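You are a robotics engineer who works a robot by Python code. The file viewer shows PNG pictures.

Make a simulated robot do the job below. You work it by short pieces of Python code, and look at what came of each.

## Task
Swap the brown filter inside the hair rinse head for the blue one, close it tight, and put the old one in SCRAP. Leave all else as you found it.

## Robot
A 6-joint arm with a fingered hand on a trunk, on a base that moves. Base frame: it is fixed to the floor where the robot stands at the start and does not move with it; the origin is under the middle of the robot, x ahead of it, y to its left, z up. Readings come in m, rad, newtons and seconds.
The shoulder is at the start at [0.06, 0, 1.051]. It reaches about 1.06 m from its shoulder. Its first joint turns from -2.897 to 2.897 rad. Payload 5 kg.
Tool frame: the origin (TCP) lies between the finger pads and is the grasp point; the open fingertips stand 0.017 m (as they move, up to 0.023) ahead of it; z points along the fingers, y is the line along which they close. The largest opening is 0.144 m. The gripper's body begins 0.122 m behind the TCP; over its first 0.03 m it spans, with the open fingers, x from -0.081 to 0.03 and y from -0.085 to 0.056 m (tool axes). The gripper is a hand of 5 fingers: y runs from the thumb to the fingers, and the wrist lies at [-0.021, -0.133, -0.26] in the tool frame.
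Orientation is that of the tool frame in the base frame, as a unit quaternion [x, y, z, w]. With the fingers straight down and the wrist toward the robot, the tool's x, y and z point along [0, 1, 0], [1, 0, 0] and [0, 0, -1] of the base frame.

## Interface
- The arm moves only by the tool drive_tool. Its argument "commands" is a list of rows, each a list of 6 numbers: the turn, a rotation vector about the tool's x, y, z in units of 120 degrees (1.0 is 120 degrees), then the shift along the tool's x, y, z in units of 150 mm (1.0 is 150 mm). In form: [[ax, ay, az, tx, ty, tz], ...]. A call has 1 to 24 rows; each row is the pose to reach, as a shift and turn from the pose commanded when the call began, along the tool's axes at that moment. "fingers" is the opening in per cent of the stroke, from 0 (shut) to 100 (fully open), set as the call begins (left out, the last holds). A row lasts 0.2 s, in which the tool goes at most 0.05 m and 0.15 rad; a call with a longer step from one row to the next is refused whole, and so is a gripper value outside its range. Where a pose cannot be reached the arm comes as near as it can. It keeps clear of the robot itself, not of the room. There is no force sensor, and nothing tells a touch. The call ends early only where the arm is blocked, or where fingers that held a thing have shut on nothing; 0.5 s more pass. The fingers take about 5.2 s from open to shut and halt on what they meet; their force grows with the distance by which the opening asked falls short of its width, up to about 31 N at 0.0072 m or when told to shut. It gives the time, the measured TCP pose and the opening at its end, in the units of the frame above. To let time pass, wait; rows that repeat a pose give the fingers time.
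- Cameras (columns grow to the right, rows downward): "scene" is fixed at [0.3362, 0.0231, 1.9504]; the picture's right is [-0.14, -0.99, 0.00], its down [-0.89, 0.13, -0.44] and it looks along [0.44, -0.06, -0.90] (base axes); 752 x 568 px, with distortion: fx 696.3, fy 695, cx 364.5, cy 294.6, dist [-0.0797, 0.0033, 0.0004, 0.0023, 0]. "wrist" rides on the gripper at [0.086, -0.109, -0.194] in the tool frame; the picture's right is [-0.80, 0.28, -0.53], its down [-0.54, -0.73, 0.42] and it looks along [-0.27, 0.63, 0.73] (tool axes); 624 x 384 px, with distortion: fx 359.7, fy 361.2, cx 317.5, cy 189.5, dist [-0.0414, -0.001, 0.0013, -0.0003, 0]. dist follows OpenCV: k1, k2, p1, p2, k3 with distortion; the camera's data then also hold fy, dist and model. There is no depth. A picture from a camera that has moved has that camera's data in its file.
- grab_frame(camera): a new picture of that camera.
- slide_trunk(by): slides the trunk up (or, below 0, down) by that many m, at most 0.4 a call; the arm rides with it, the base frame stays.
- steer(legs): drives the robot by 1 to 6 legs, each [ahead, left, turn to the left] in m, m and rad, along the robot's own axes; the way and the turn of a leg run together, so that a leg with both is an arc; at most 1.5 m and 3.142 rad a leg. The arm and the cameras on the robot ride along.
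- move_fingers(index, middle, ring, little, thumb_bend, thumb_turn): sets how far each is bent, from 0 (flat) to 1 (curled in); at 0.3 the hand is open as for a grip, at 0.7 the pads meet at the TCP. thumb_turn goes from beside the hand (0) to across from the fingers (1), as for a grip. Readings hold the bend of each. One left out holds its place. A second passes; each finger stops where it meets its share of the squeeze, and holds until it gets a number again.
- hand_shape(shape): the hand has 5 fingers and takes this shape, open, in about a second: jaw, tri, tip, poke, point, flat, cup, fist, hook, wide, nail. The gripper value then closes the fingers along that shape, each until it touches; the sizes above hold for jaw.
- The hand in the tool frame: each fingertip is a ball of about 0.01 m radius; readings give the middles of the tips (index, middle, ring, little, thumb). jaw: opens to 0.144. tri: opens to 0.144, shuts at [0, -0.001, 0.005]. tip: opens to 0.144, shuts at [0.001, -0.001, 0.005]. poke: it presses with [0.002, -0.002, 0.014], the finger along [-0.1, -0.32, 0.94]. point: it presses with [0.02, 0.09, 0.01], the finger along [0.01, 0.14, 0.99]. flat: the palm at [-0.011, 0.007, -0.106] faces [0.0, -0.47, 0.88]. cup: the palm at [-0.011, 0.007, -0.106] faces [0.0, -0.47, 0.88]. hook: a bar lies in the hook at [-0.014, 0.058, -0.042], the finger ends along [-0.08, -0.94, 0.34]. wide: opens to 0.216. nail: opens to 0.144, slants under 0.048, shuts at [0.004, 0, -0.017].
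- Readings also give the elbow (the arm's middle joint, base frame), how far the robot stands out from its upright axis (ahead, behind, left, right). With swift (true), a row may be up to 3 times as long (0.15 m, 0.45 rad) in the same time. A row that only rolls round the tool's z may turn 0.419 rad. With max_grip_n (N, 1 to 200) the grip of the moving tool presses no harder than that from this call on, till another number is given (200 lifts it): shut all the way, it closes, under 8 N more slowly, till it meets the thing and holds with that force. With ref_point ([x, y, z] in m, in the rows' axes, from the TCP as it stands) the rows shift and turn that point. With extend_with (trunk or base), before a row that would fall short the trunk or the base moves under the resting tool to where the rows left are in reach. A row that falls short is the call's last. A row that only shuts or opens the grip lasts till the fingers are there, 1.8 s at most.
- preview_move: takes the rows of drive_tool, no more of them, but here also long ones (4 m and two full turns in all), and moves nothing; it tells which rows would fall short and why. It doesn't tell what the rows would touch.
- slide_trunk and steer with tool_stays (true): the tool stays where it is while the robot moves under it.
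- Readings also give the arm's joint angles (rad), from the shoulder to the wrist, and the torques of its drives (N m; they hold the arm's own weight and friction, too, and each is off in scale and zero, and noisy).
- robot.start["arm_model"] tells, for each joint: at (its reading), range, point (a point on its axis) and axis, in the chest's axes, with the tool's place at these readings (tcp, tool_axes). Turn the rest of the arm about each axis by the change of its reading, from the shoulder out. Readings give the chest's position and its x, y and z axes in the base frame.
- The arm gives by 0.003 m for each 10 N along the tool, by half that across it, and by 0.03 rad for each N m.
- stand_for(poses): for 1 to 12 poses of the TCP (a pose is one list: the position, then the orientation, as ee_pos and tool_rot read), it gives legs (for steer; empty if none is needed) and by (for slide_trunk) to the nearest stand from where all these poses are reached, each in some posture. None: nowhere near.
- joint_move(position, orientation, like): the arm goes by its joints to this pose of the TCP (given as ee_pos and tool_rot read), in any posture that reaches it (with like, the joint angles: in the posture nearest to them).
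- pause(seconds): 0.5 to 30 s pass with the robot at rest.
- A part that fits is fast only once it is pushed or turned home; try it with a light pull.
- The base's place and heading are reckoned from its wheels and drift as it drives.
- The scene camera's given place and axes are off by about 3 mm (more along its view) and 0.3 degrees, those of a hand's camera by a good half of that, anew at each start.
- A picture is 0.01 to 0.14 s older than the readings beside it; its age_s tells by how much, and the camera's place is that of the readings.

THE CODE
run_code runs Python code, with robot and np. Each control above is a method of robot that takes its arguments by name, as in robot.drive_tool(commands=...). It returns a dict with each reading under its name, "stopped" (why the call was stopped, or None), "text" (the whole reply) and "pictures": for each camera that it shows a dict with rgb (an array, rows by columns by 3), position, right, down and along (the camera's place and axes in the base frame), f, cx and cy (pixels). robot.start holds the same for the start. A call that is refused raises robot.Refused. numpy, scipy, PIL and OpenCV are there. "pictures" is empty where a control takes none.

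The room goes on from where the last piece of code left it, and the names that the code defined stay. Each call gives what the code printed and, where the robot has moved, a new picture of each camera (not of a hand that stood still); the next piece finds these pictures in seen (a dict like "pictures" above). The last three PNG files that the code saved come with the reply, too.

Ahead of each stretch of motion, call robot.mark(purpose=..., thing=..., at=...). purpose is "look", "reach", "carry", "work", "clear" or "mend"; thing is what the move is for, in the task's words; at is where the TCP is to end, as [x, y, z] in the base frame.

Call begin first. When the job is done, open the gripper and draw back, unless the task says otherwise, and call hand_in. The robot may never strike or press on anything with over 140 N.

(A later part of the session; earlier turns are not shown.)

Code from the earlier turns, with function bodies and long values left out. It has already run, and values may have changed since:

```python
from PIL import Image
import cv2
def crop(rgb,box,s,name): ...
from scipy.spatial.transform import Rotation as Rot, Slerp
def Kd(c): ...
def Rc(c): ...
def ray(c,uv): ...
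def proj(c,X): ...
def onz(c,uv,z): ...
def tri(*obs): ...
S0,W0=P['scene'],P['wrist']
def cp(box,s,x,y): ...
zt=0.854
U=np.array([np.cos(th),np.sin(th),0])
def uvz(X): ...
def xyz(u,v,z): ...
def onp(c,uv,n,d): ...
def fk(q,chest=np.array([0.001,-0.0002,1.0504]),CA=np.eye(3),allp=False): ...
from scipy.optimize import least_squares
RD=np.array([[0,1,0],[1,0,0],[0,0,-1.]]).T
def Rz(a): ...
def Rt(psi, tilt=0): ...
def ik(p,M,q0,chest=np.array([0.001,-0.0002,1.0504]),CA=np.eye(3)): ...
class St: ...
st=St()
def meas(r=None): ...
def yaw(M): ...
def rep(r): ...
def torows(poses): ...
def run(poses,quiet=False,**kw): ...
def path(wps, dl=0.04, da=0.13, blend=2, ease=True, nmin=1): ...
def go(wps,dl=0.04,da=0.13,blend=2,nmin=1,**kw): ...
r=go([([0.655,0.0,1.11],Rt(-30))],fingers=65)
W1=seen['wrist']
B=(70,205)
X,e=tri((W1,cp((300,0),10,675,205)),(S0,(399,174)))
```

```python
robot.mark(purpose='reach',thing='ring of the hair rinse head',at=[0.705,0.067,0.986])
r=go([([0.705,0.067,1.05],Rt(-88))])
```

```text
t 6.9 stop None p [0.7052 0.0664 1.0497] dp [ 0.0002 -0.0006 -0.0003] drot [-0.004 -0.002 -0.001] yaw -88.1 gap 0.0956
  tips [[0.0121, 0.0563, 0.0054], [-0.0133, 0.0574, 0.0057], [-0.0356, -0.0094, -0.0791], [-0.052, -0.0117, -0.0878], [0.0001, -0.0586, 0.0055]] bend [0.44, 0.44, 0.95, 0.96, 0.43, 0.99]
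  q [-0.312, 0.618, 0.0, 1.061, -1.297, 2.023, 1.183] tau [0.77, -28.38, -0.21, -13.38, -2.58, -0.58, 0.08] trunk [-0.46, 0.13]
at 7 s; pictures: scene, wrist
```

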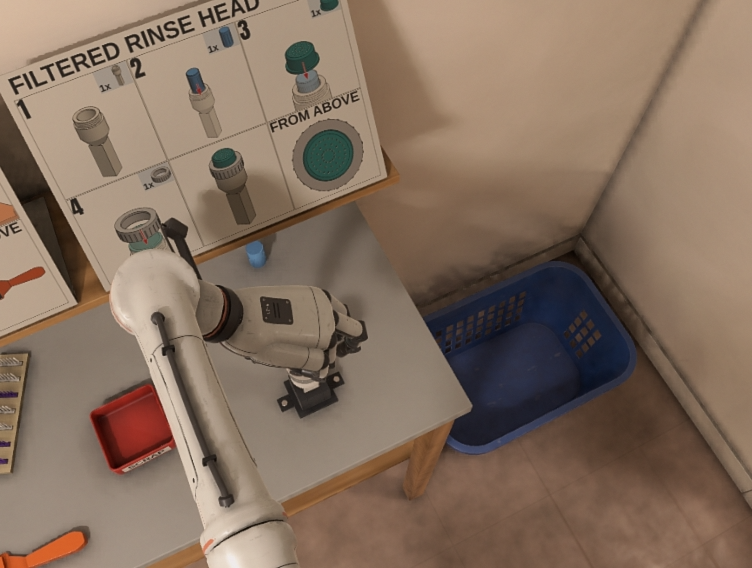

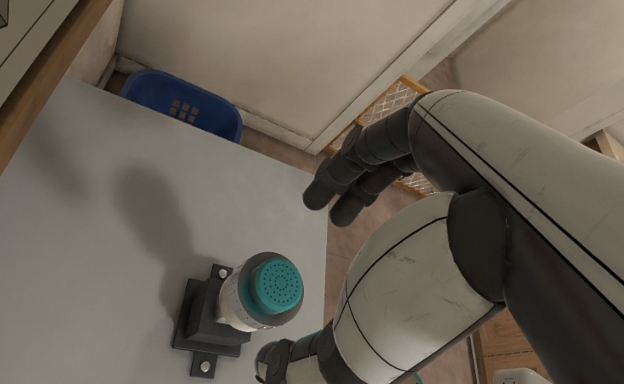

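```python
W2=seen['wrist'];pose2=meas()
def cropg(rgb,box,s,name,g=0.7):
    crop((255*(rgb/255.)**g).astype(np.uint8),box,s,name)
cropg(W2['rgb'],(165,240,315,384),8,'a.png')
```

```text
at 7 s; pictures: a.png
```

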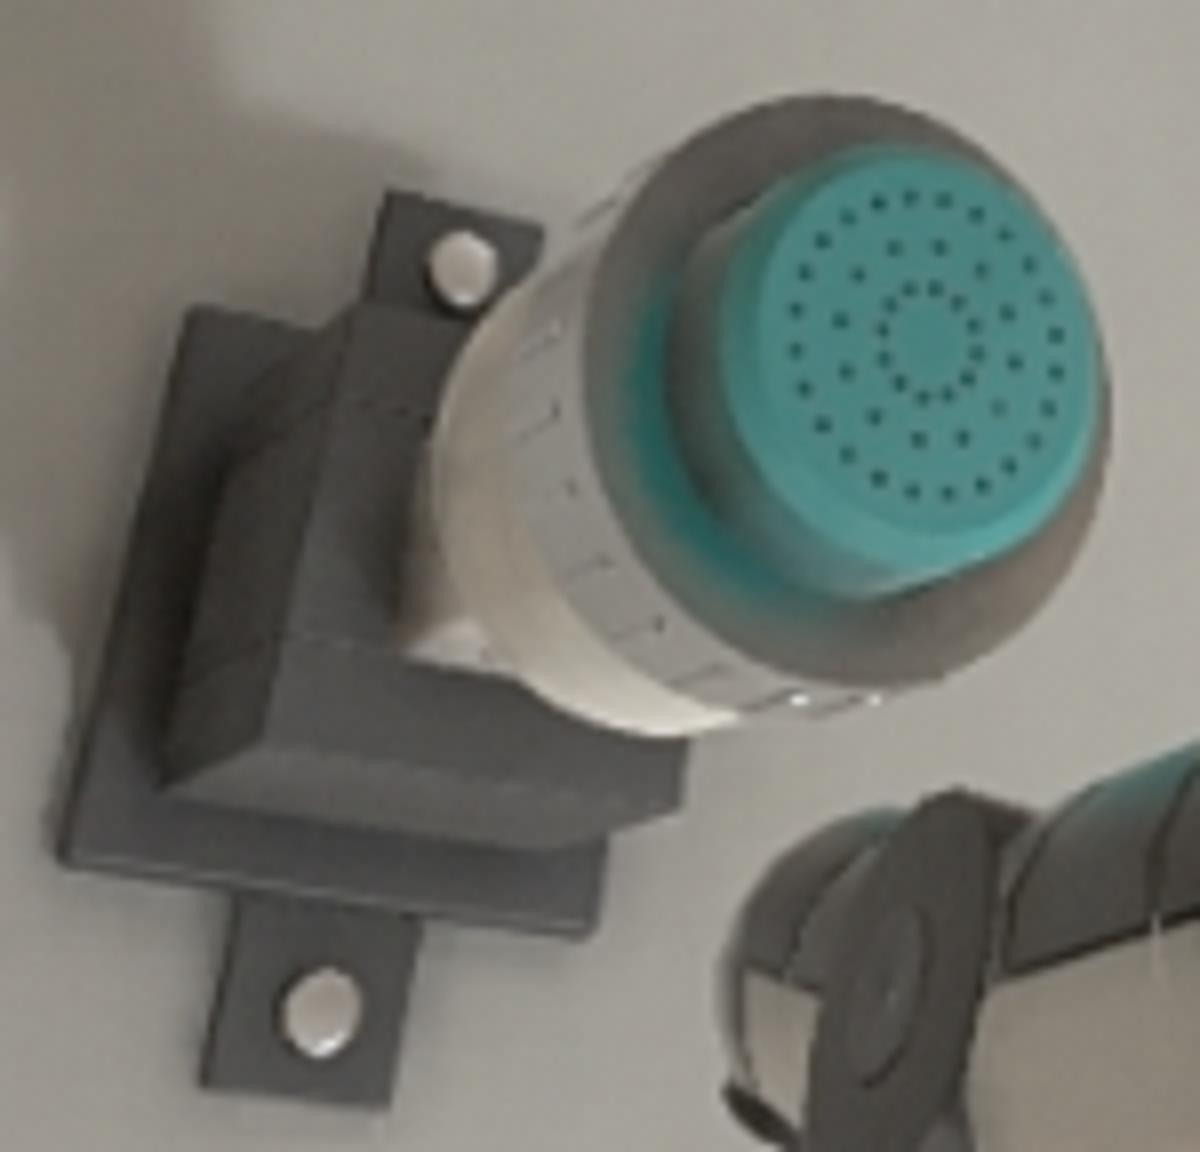

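```python
B2=(165,240)
print('cap',tri((W1,cp(B,8,789,311)),(W2,cp(B2,8,929,342))))
print('screwL',tri((W1,cp(B,8,179,766)),(W0,cp((0,0),6,230,131)),(W2,cp(B2,8,323,1010))))
print('screwR',tri((W0,cp((0,0),6,643,298)),(W2,cp(B2,8,464,267))))
def fitc(obs,x0,fix=None):
    def f(x):
        x=np.array(x)
        if fix:
            for k,v in fix.items(): x[k]=v
        return [np.linalg.norm(onz(c,uv,x[2])[:2]-x[:2])-x[3] for c,L in obs for uv in L]
    s=least_squares(f,x0);x=s.x
    if fix:
        for k,v in fix.items(): x[k]=v
    return x,round(float(np.std(s.fun)),5)
def L(B,s,pts): return [cp(B,s,*p) for p in pts]
print('ring top',fitc([(W1,L(B,8,[(750,103),(600,145),(500,250),(468,370),(500,480),(600,575),(750,618),(900,577),(1000,460),(1024,350),(980,210),(880,130)])),
 (W2,L(B2,8,[(830,95),(700,135),(620,220),(583,350),(610,490),(700,620),(800,677),(880,688),(1000,650),(1085,540),(1112,420)]))],[.705,.067,.99,.028]))
print('ring bot',fitc([(W1,L(B,8,[(450,470),(490,560),(560,622),(680,658),(780,652)])),
 (W2,L(B2,8,[(515,440),(560,580),(610,645),(680,692),(745,713)]))],[.705,.067,.975,.028],{3:0.0275}))
def circ(c,r,n=72,M=np.eye(3)):
    a=np.linspace(0,2*np.pi,n,endpoint=False);return np.array(c)+r*np.c_[np.cos(a),np.sin(a),0*a]@M.T
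def over(cam,box,s,name,cs,g=0.7):
    im=Image.fromarray((255*(cam['rgb']/255.)**g).astype(np.uint8)).crop(box);im=np.array(im.resize((im.width*s,im.height*s),Image.BICUBIC))
    cols=[(255,0,0),(255,255,0),(0,0,255),(255,0,255),(0,255,0),(0,255,255)]
    for i,X in enumerate(cs):
        for u,v in proj(cam,X): cv2.circle(im,(int(round((u+.5-box[0])*s)),int(round((v+.5-box[1])*s))),2,cols[i%6],-1)
    Image.fromarray(im).save(name)
p,M=meas();tips=p+np.array(st.r['fingertips'])@M.T
def ball(cam,c,r=0.01):
    d=c-cam['position'];d/=np.linalg.norm(d);a=np.cross(d,[0,0,1.]);a/=np.linalg.norm(a);return circ(c,r,30,np.array([a,np.cross(d,a),d]).T)
over(W2,(230,160,390,384),5,'a.png',[ball(W2,tips[i]) for i in (0,1,4)])
```

```text
cap (array([0.7051, 0.0666, 1.0051]), [0.0003, 0.0003])
screwL (array([0.6905, 0.1123, 0.8549]), [0.0004, 0.0003, 0.0005])
screwR (array([0.7202, 0.0225, 0.8552]), [0.0002, 0.0002])
ring top (array([0.7051, 0.0667, 0.9913, 0.0281]), 0.00027)
ring bot (array([0.7043, 0.067 , 0.9712, 0.0275]), 0.00024)
at 7 s; pictures: a.png
```

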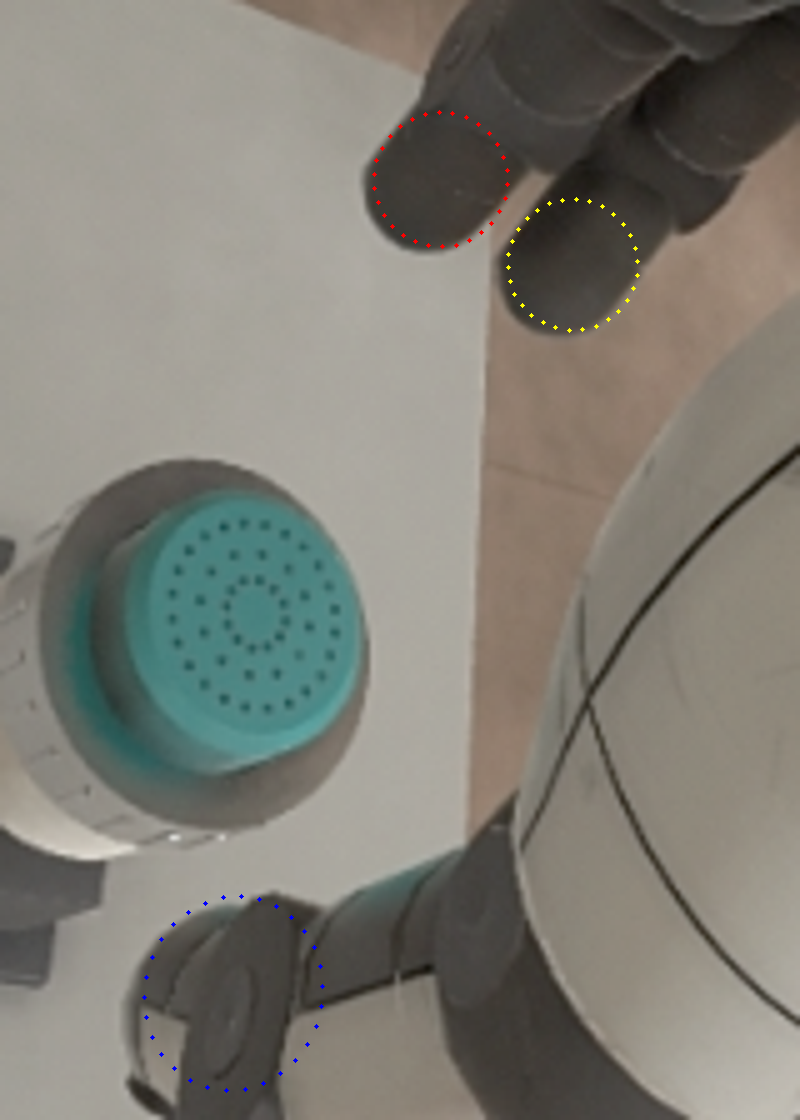

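```python
HX,HY=0.7051,0.0668
robot.mark(purpose='reach',thing='ring of the hair rinse head',at=[HX,HY,0.9875])
r=go([([HX,HY,0.9875],Rt(-88))],dl=0.022,fingers=52)
r=run([(st.p,st.R)],fingers=25)
def tipz(r=None):
    r=r or st.r;p,M=meas(r);return (p+np.array(r['fingertips'])@M.T)[[0,1,4]]
print(tipz())
```

```text
t 8.3 stop None p [0.7046 0.0655 0.9874] dp [-0.0005 -0.0013 -0.0001] drot [-0.002 -0.     0.001] yaw -87.9 gap 0.0737
  tips [[0.0119, 0.0479, 0.0062], [-0.0128, 0.047, 0.0044], [-0.0348, -0.0104, -0.0794], [-0.052, -0.0117, -0.0878], [0.0002, -0.0482, 0.0048]] bend [0.49, 0.49, 0.95, 0.96, 0.5, 1.0]
  q [-0.311, 0.632, 0.0, 1.192, -1.21, 1.855, 1.351] tau [-0.1, -29.65, -0.36, -13.13, -2.44, -0.49, 0.11] trunk [-0.46, 0.13]
t 9.8 stop None p [0.7046 0.0656 0.9872] dp [-0.0005 -0.0012 -0.0003] drot [-0.002 -0.002  0.001] yaw -87.9 gap 0.0434
  tips [[0.0121, 0.0331, 0.0058], [-0.012, 0.0321, 0.0061], [-0.0352, -0.0093, -0.0867], [-0.0506, -0.0102, -0.0943], [-0.0006, -0.0359, 0.0033]] bend [0.57, 0.58, 0.99, 1.0, 0.57, 1.0]
  q [-0.311, 0.63, 0.0, 1.192, -1.21, 1.854, 1.353] tau [0.15, -30.03, -0.25, -13.39, -2.42, -0.47, 0.1] trunk [-0.46, 0.13]
[[0.7179 0.0329 0.9815]
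 [0.6938 0.0331 0.9811]
 [0.7027 0.1014 0.9838]]
at 10 s; pictures: scene, wrist
```

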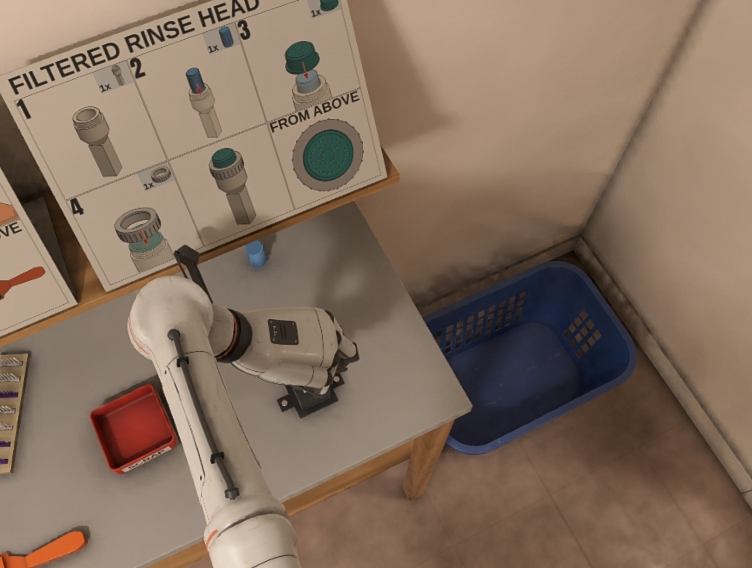

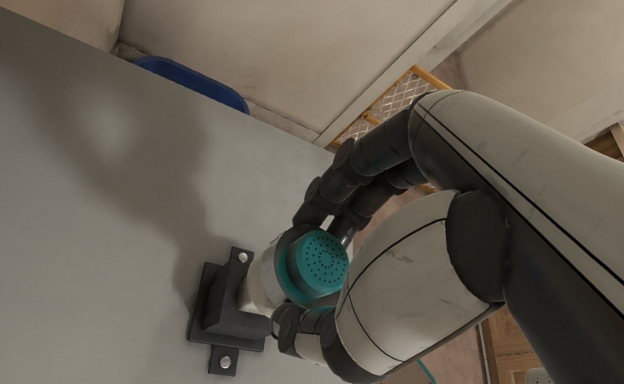

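```python
W3=seen['wrist'];pose3=meas()
def turn(psi0,psi1,z1,step=8.0,**kw):
    n=int(np.ceil(abs(psi1-psi0)/step));z0=st.p[2]
    f=np.r_[(np.arange(1,n+1)-.5)/n,1]
    return run([(np.array([st.p[0],st.p[1],z0+(z1-z0)*t]),Rt(psi0+(psi1-psi0)*t)) for t in f],**kw)
robot.mark(purpose='work',thing='ring of the hair rinse head',at=[HX,HY,0.989])
r=turn(-88,-38,0.988,step=7,fingers=0)
print(tipz())
W4=robot.grab_frame(camera='wrist')['pictures']['wrist']
BX=(180,200,370,384)
cropg(W3['rgb'],BX,6,'a.png');cropg(W4['rgb'],BX,6,'b.png')
```

```text
t 12.5 stop None p [0.7038 0.0652 0.9876] dp [-0.0013 -0.0016 -0.0004] drot [-0.004 -0.002 -0.005] yaw -38.3 gap 0.0425
  tips [[0.0133, 0.0332, 0.0058], [-0.012, 0.0321, 0.0061], [-0.0355, -0.0063, -0.0924], [-0.0518, -0.0075, -0.0995], [-0.0006, -0.0359, 0.0033]] bend [0.57, 0.58, 1.0, 1.0, 0.56, 1.0]
  q [-0.244, 0.319, 0.0, 1.655, -0.949, 1.005, 1.018] tau [-0.85, -25.31, -0.11, -15.95, -1.86, -1.09, 0.19] trunk [-0.46, 0.13]
[[0.7381 0.055  0.9819]
 [0.7216 0.0359 0.9816]
 [0.6753 0.087  0.9842]]
at 12 s; pictures: scene, wrist, a.png, b.png
```

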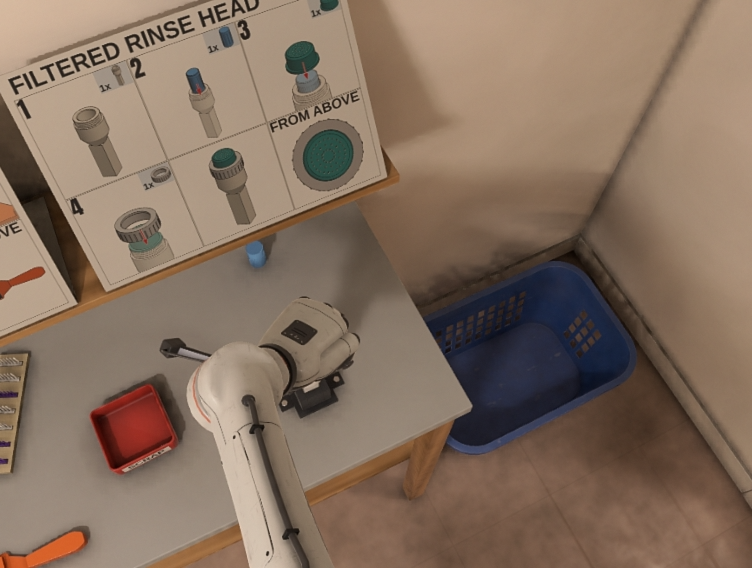

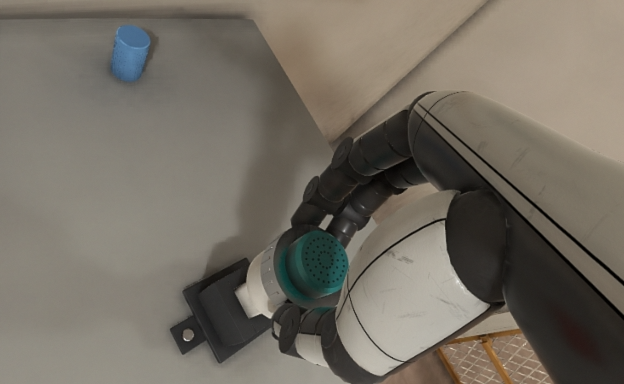

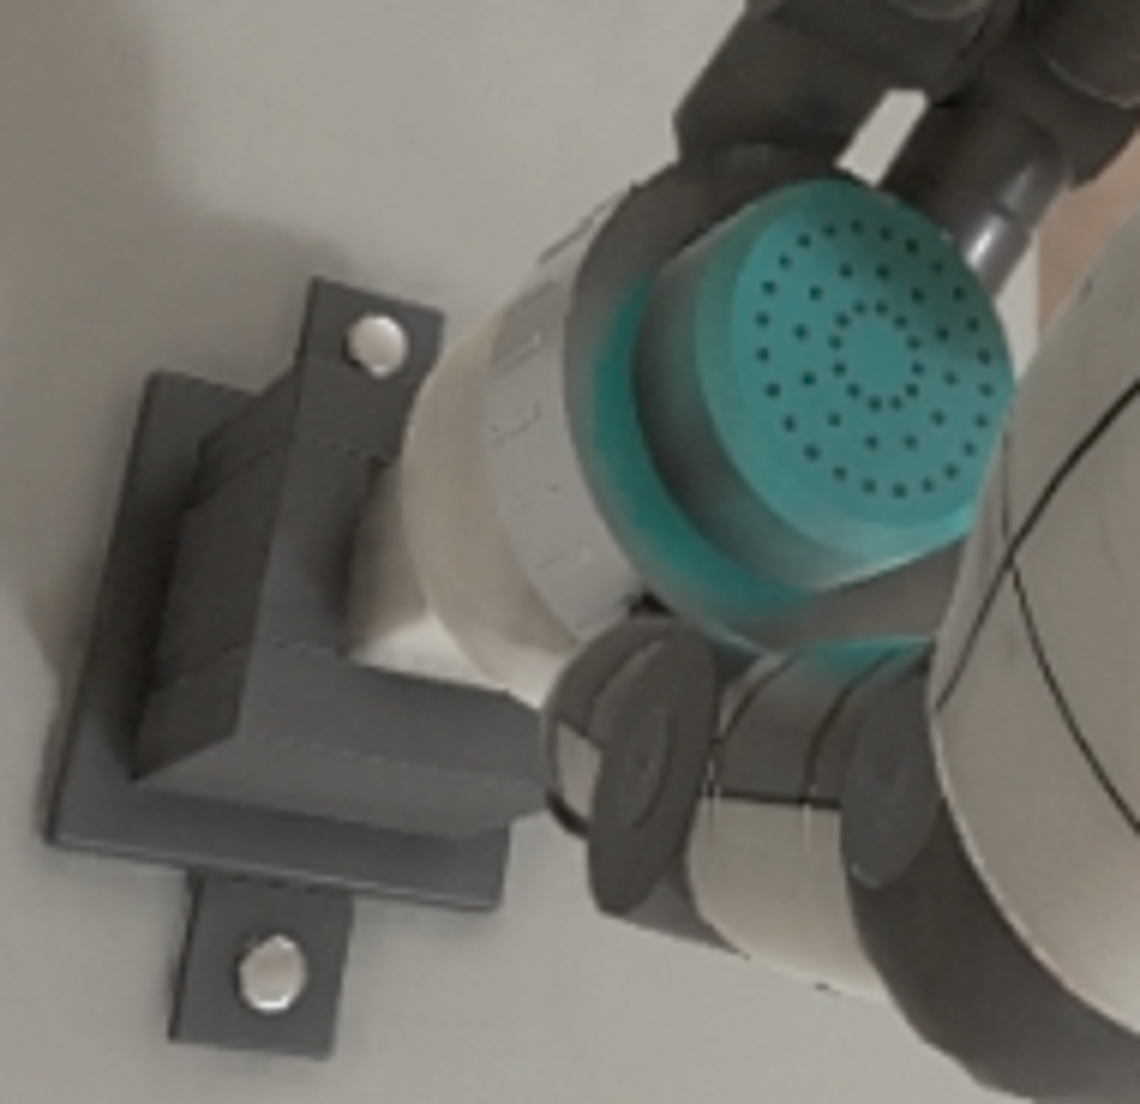

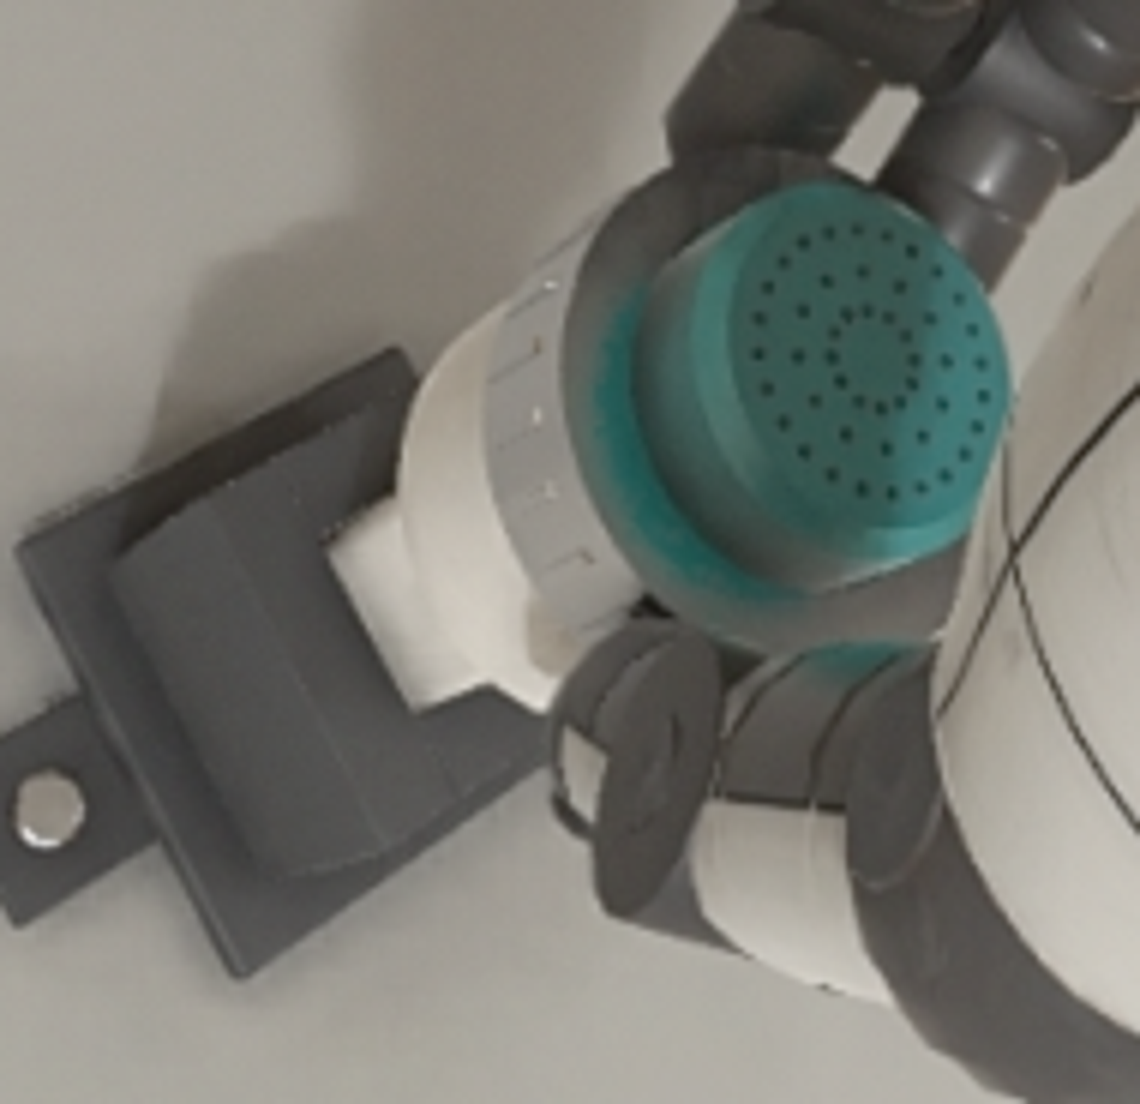

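```python
robot.mark(purpose='work',thing='ring of the hair rinse head',at=[HX,HY,0.9895])
r=turn(-38,100,0.9895,step=8.2)
print(tipz())
def gw(): return robot.grab_frame(camera='wrist')['pictures']['wrist']
W5=gw();pose5=meas()
cropg(W5['rgb'],BX,6,'a.png')
```

```text
t 16.6 stop None p [0.7044 0.0647 0.99  ] dp [-0.0007 -0.0021  0.0005] drot [0.    0.    0.002] yaw 100.1 gap 0.0428
  tips [[0.0117, 0.033, 0.0065], [-0.012, 0.0321, 0.0061], [-0.0355, -0.0063, -0.0924], [-0.0518, -0.0075, -0.0995], [0.0015, -0.0351, 0.0038]] bend [0.57, 0.58, 1.0, 1.0, 0.56, 1.0]
  q [0.089, 0.782, 0.0, 0.937, -0.021, 1.96, -2.515] tau [-1.99, -31.68, -0.25, -13.37, 3.08, 2.4, 0.17] trunk [-0.46, 0.13]
[[0.6871 0.0951 0.9835]
 [0.7106 0.0984 0.9839]
 [0.7091 0.0299 0.9862]]
at 17 s; pictures: scene, wrist, a.png
```

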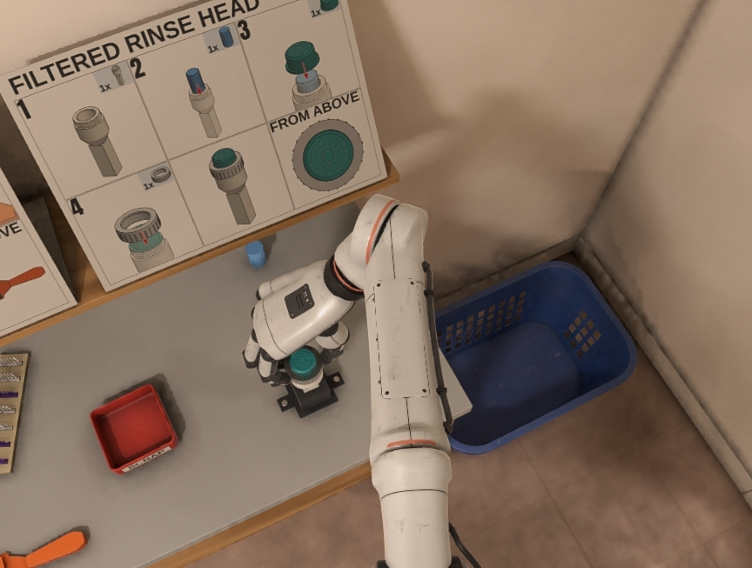

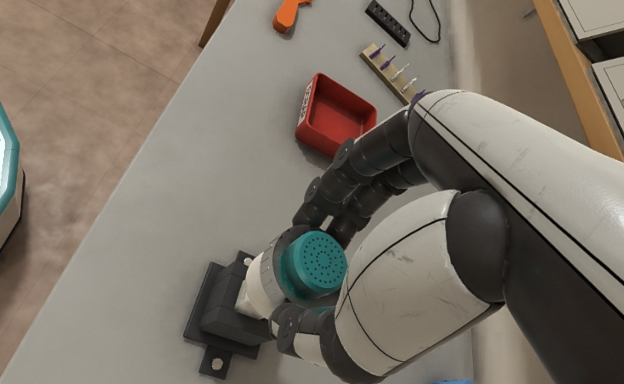

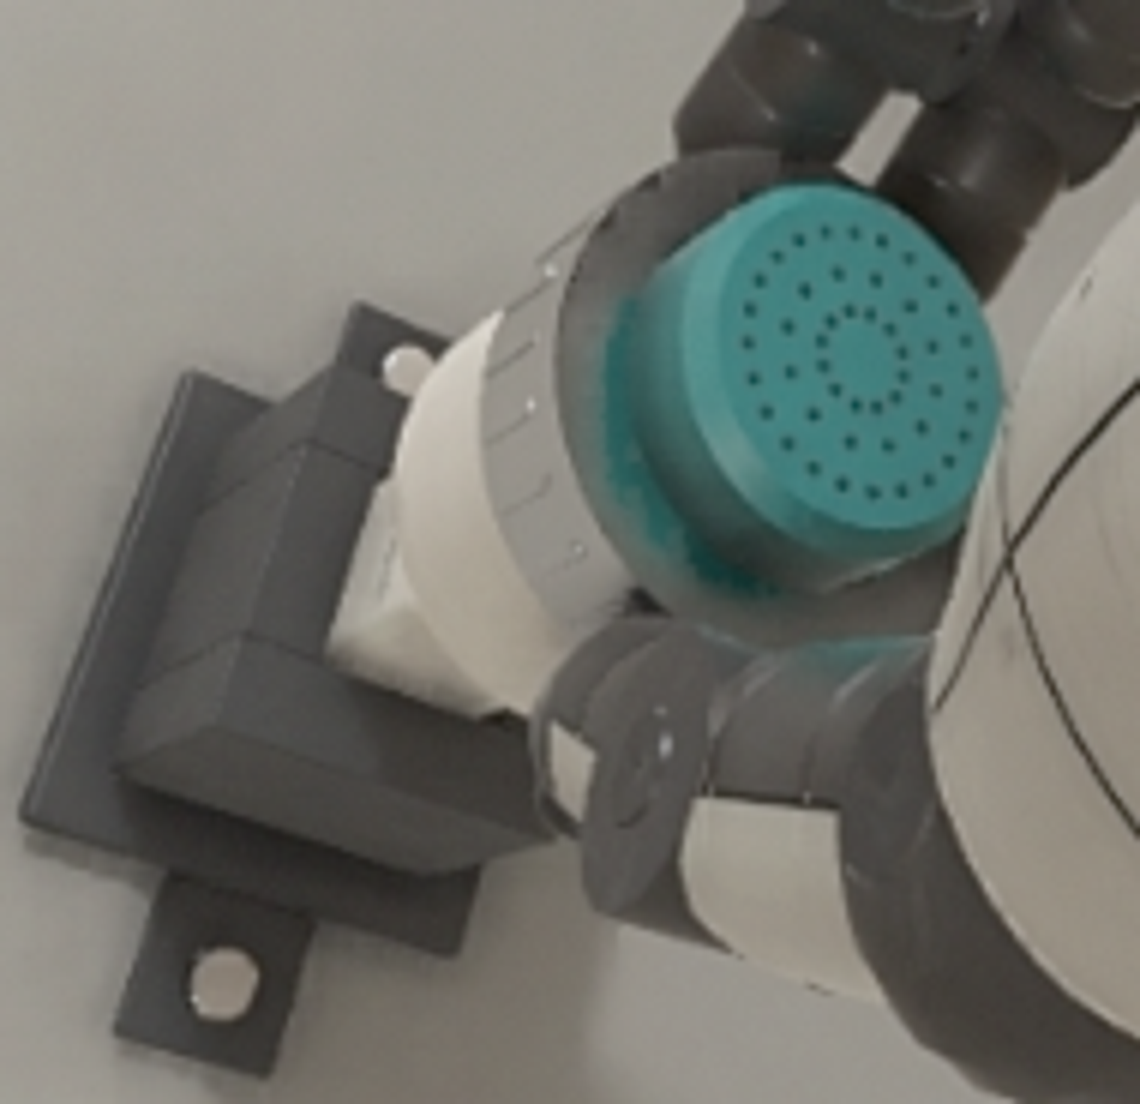

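```python
robot.mark(purpose='reach',thing='ring of the hair rinse head',at=[HX,HY,0.9895])
r=run([(st.p,st.R)],fingers=48)
r=turn(100,-88,st.p[2],step=16)
print(r['text'][:300])
W6=gw();pose6=meas()
cropg(W6['rgb'],BX,6,'a.png')
```

```text
t 18.3 stop None p [0.704  0.0666 0.9902] dp [-0.0011 -0.0002  0.0007] drot [0.004 0.    0.002] yaw 100.1 gap 0.0681
  tips [[0.0129, 0.045, 0.0058], [-0.0127, 0.0433, 0.0058], [-0.0347, -0.0088, -0.0813], [-0.0517, -0.0117, -0.0878], [-0.0005, -0.0459, 0.0034]] bend [0.5, 0.51, 0.96, 0.96, 0.51, 1.0]
  q [0.089, 0.784, 0.0, 0.934, -0.021, 1.967, -2.515] tau [0.41, -31.6, -0.21, -13.16, 2.28, 1.68, 0.13] trunk [-0.46, 0.13]
t 22.5 stop None p [0.705  0.0663 0.9897] dp [-0.0001 -0.0005  0.0002] drot [ 0.     0.    -0.003] yaw -88.2 gap 0.0681
  tips [[0.0129, 0.045, 0.0058], [-0.0127, 0.0433, 0.0058], [-0.0356, -0.0112, -0.0775], [-0.0516, -0.0121, -0.0886], [-0.0005, -0.0459, 0.0034]] bend [0.5, 0.51, 0.95, 0.96, 0.51, 1.0]
  q [-0.309, 0.634, 0.0, 1.182, -1.21, 1.861, 1.344] tau [0.55, -28.57, -0.33, -13.39, -2.54, -0.35, 0.05] trunk [-0.46, 0.13]
clock: 22.5
ee_pos: [0.705, 0.0663, 0.9897]
tool_rot: [1.0, 0.016, 0.0, 0.0]
finger_gap: 0.0681
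shape: tri
bend: [0.5, 0.51, 0.95, 0.96, 0.51, 1.0]
fingertips: [[0.0129, 0.045, 0.0058], [-0.0127, 0.0433, 0.0058], [-0.0356, -0.0112, -0.0775], [-0.0516, -0.0121, -0.0886], [-0.0005, -0.0459, 0.0034]]
j
at 23 s; pictures: scene, wrist, a.png
```

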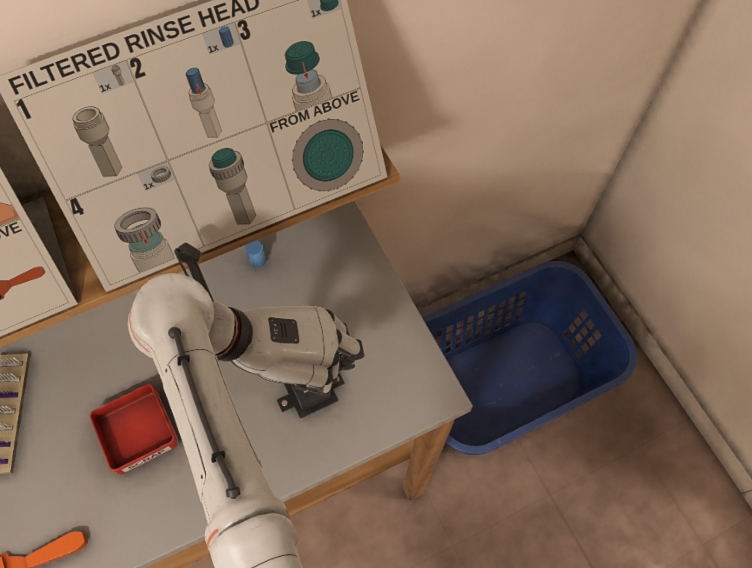

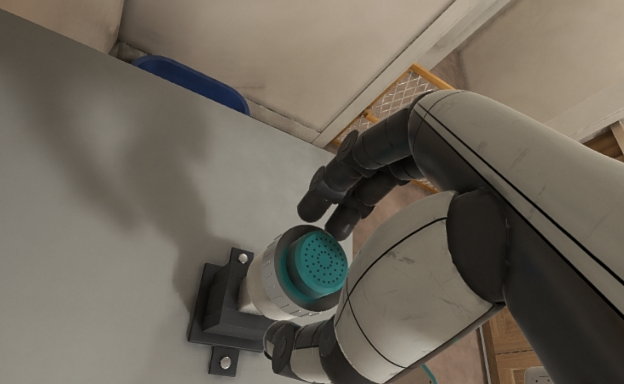

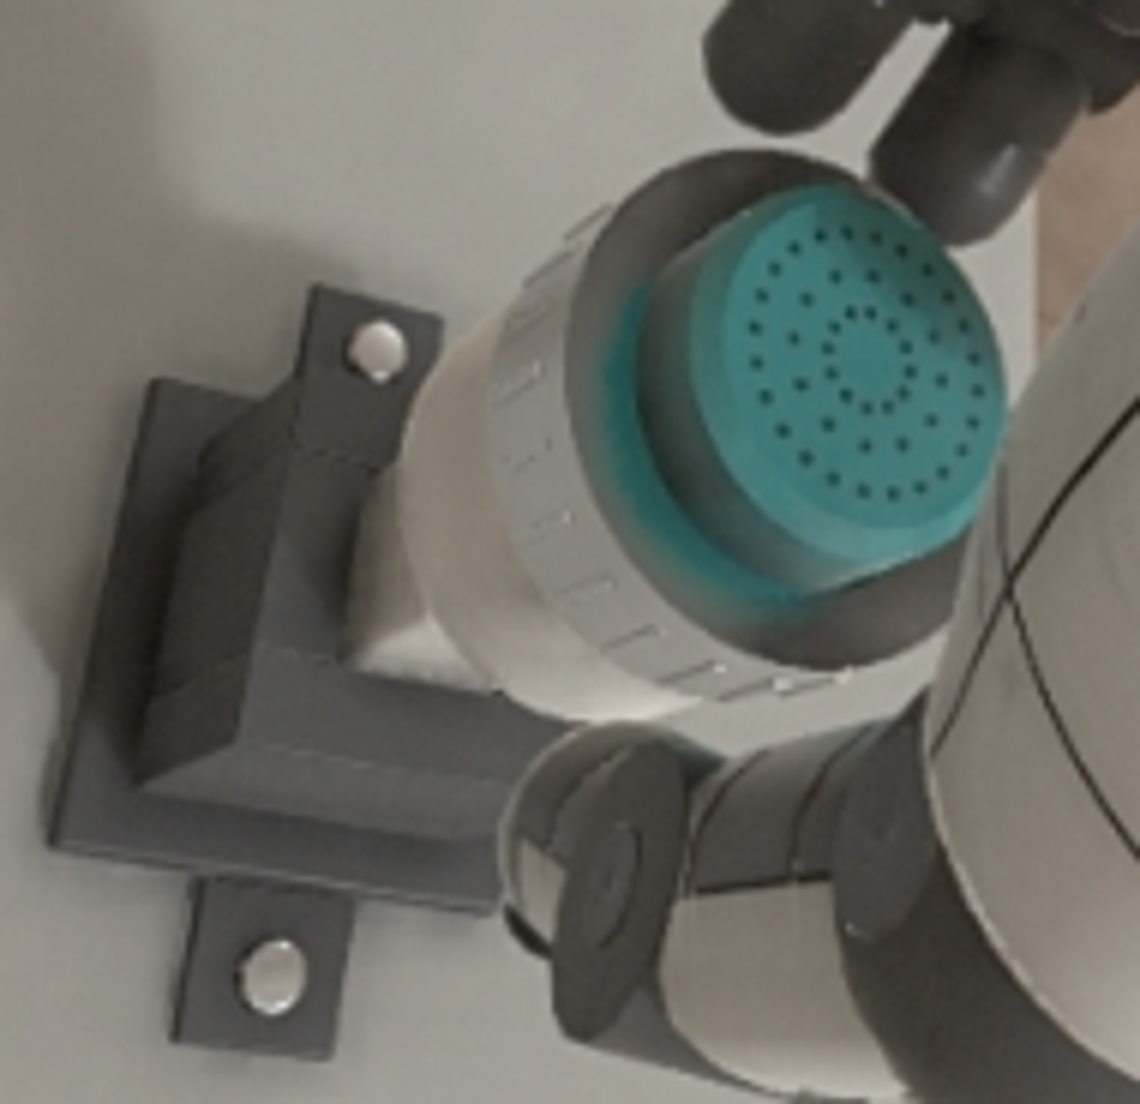

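```python
def stroke(psi0,psi1,dz,extra=0,step=8.2,**kw):
    n=int(np.ceil(abs(psi1-psi0)/step));z0=st.p[2]
    f=np.r_[(np.arange(1,n+1)-.5)/n,1]
    return run([(np.array([st.p[0],st.p[1],z0+dz*t+extra*max(0,(t-.8)/.2)]),Rt(psi0+(psi1-psi0)*t)) for t in f],**kw)
robot.mark(purpose='work',thing='ring of the hair rinse head',at=[HX,HY,0.994])
r=run([(st.p,st.R)],fingers=15)
r=stroke(-88,100,0.002,0.003)
W7=gw();pose7=meas()
cropg(W7['rgb'],BX,6,'a.png')
```

```text
t 23.8 stop None p [0.7045 0.0664 0.9893] dp [-0.0006 -0.0004 -0.0002] drot [ 0.     0.    -0.001] yaw -88.1 gap 0.0432
  tips [[0.0132, 0.0313, 0.0063], [-0.0128, 0.0316, 0.0047], [-0.0356, -0.0103, -0.0861], [-0.0516, -0.0097, -0.0944], [-0.0005, -0.0363, 0.0041]] bend [0.57, 0.58, 0.99, 1.0, 0.56, 1.0]
  q [-0.309, 0.63, 0.0, 1.187, -1.208, 1.859, 1.347] tau [-0.05, -29.52, -0.28, -13.76, -2.55, -0.32, 0.1] trunk [-0.46, 0.13]
t 29.1 stop None p [0.7061 0.0671 0.9961] dp [0.001  0.0003 0.0016] drot [-0.002 -0.004  0.002] yaw 100.1 gap 0.043
  tips [[0.0132, 0.0313, 0.0063], [-0.0112, 0.0321, 0.0057], [-0.035, -0.0061, -0.0926], [-0.0522, -0.0078, -0.1001], [-0.0005, -0.0363, 0.0041]] bend [0.57, 0.58, 1.0, 1.0, 0.56, 1.0]
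  q [0.091, 0.784, 0.0, 0.922, -0.028, 1.976, -2.517] tau [-1.29, -31.81, -0.3, -13.49, 2.85, 2.33, 0.16] trunk [-0.46, 0.13]
at 29 s; pictures: scene, wrist, a.png
```

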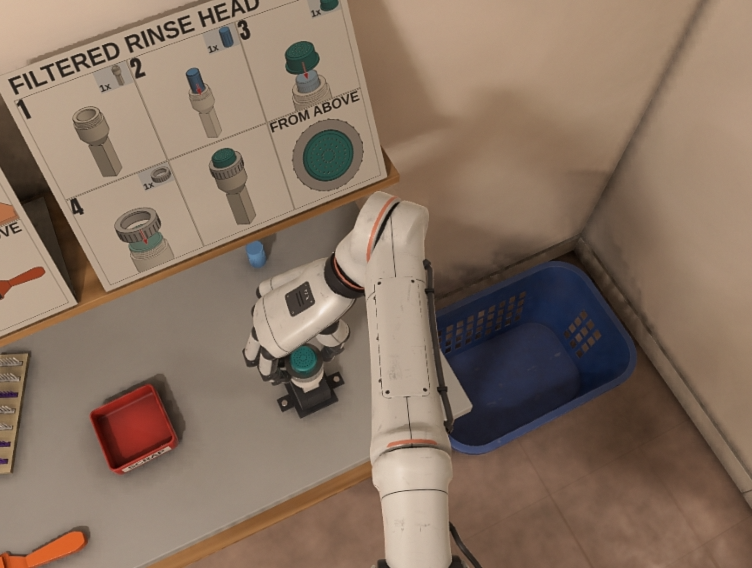

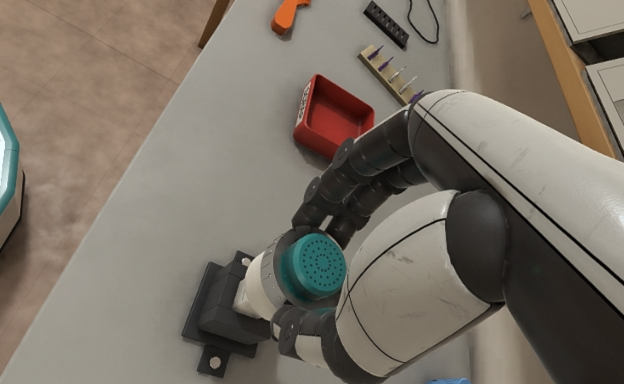

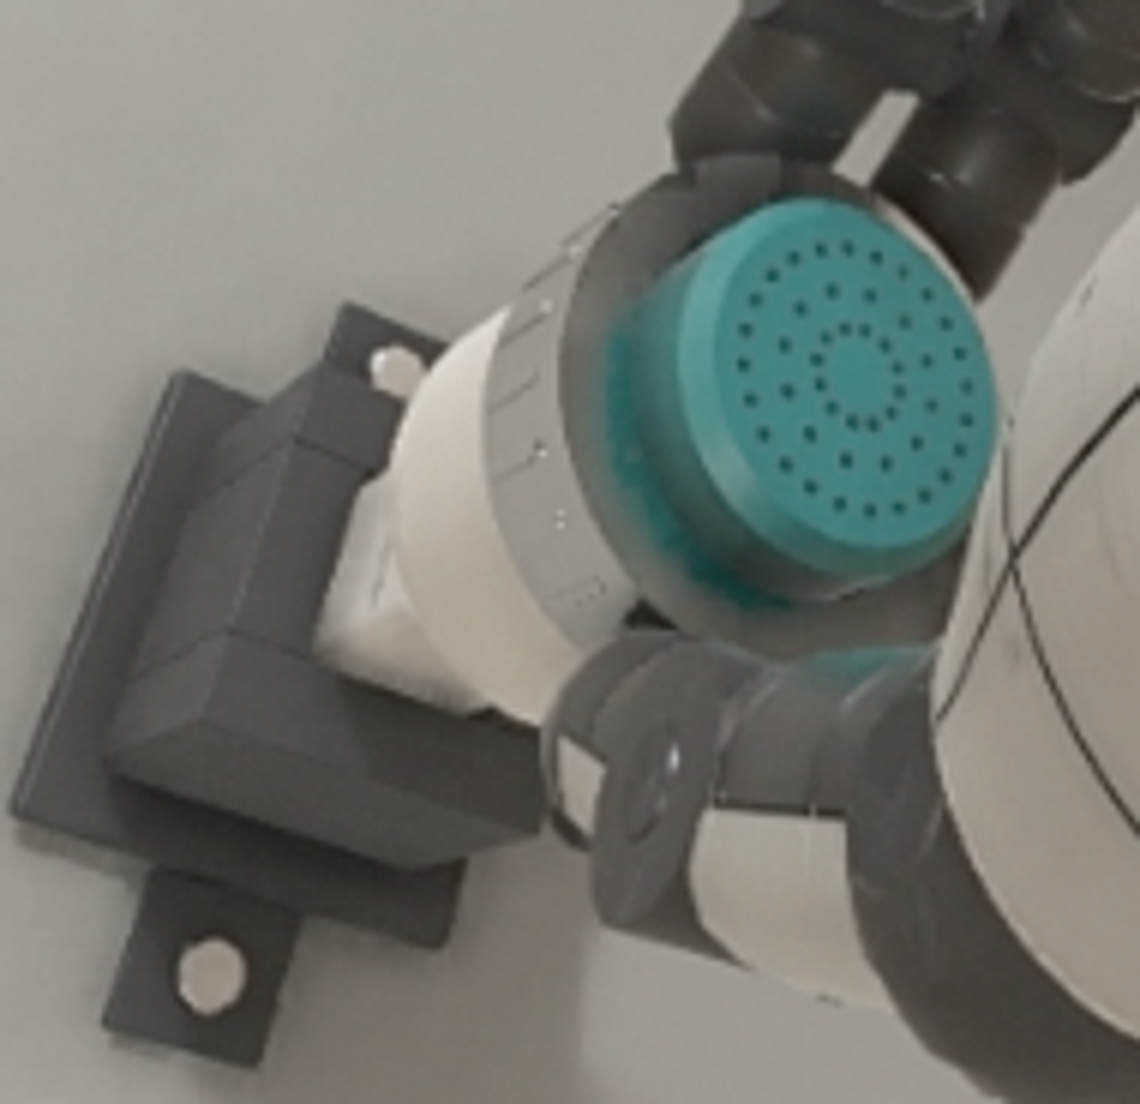

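```python
robot.mark(purpose='reach',thing='ring of the hair rinse head',at=[HX,HY,0.991])
r=run([(np.array([HX,HY,0.9908]),st.R)],quiet=True)
r=run([(st.p,st.R)],fingers=48,quiet=True)
r=turn(100,-88,st.p[2],step=16)
W8=gw();pose8=meas()
robot.mark(purpose='work',thing='ring of the hair rinse head',at=[HX,HY,0.9955])
r=run([(st.p,st.R)],fingers=15)
r=stroke(-88,100,0.0017,0.003)
W9=gw();pose9=meas()
cropg(W8['rgb'],BX,6,'a.png');cropg(W9['rgb'],BX,6,'b.png')
```

```text
t 36.2 stop None p [0.7043 0.0657 0.99  ] dp [-0.0008 -0.0011 -0.0008] drot [ 0.002 -0.004  0.003] yaw -87.8 gap 0.0684
  tips [[0.0126, 0.0451, 0.0056], [-0.0122, 0.0445, 0.005], [-0.0349, -0.0101, -0.079], [-0.0523, -0.0121, -0.0881], [0.0001, -0.0456, 0.004]] bend [0.51, 0.51, 0.95, 0.96, 0.51, 1.0]
  q [-0.309, 0.627, 0.0, 1.189, -1.206, 1.855, 1.347] tau [0.46, -29.22, -0.3, -13.04, -2.32, -0.47, 0.08] trunk [-0.46, 0.13]
t 37.5 stop None p [0.7048 0.0657 0.9896] dp [-0.0003 -0.0011 -0.0012] drot [ 0.    -0.002  0.001] yaw -87.9 gap 0.0456
  tips [[0.0122, 0.0329, 0.006], [-0.0121, 0.0332, 0.0049], [-0.0345, -0.0097, -0.0864], [-0.0506, -0.0104, -0.0948], [-0.0002, -0.0348, 0.0036]] bend [0.57, 0.58, 0.99, 1.0, 0.57, 1.0]
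  q [-0.309, 0.632, 0.0, 1.182, -1.21, 1.862, 1.342] tau [0.42, -30.14, -0.12, -14.1, -2.71, -0.53, 0.11] trunk [-0.46, 0.13]
t 42.8 stop None p [0.7052 0.0664 0.9949] dp [ 0.0001 -0.0004 -0.0006] drot [ 0.    -0.002 -0.002] yaw 99.9 gap 0.0442
  tips [[0.0122, 0.0329, 0.006], [-0.0117, 0.0317, 0.0055], [-0.0358, -0.0063, -0.0935], [-0.0515, -0.0077, -0.0996], [-0.0002, -0.0348, 0.0036]] bend [0.57, 0.58, 1.0, 1.0, 0.56, 1.0]
  q [0.093, 0.78, 0.0, 0.93, -0.023, 1.969, -2.513] tau [-0.91, -32.35, -0.28, -14.18, 2.95, 2.24, 0.12] trunk [-0.46, 0.13]
at 43 s; pictures: scene, wrist, a.png, b.png
```

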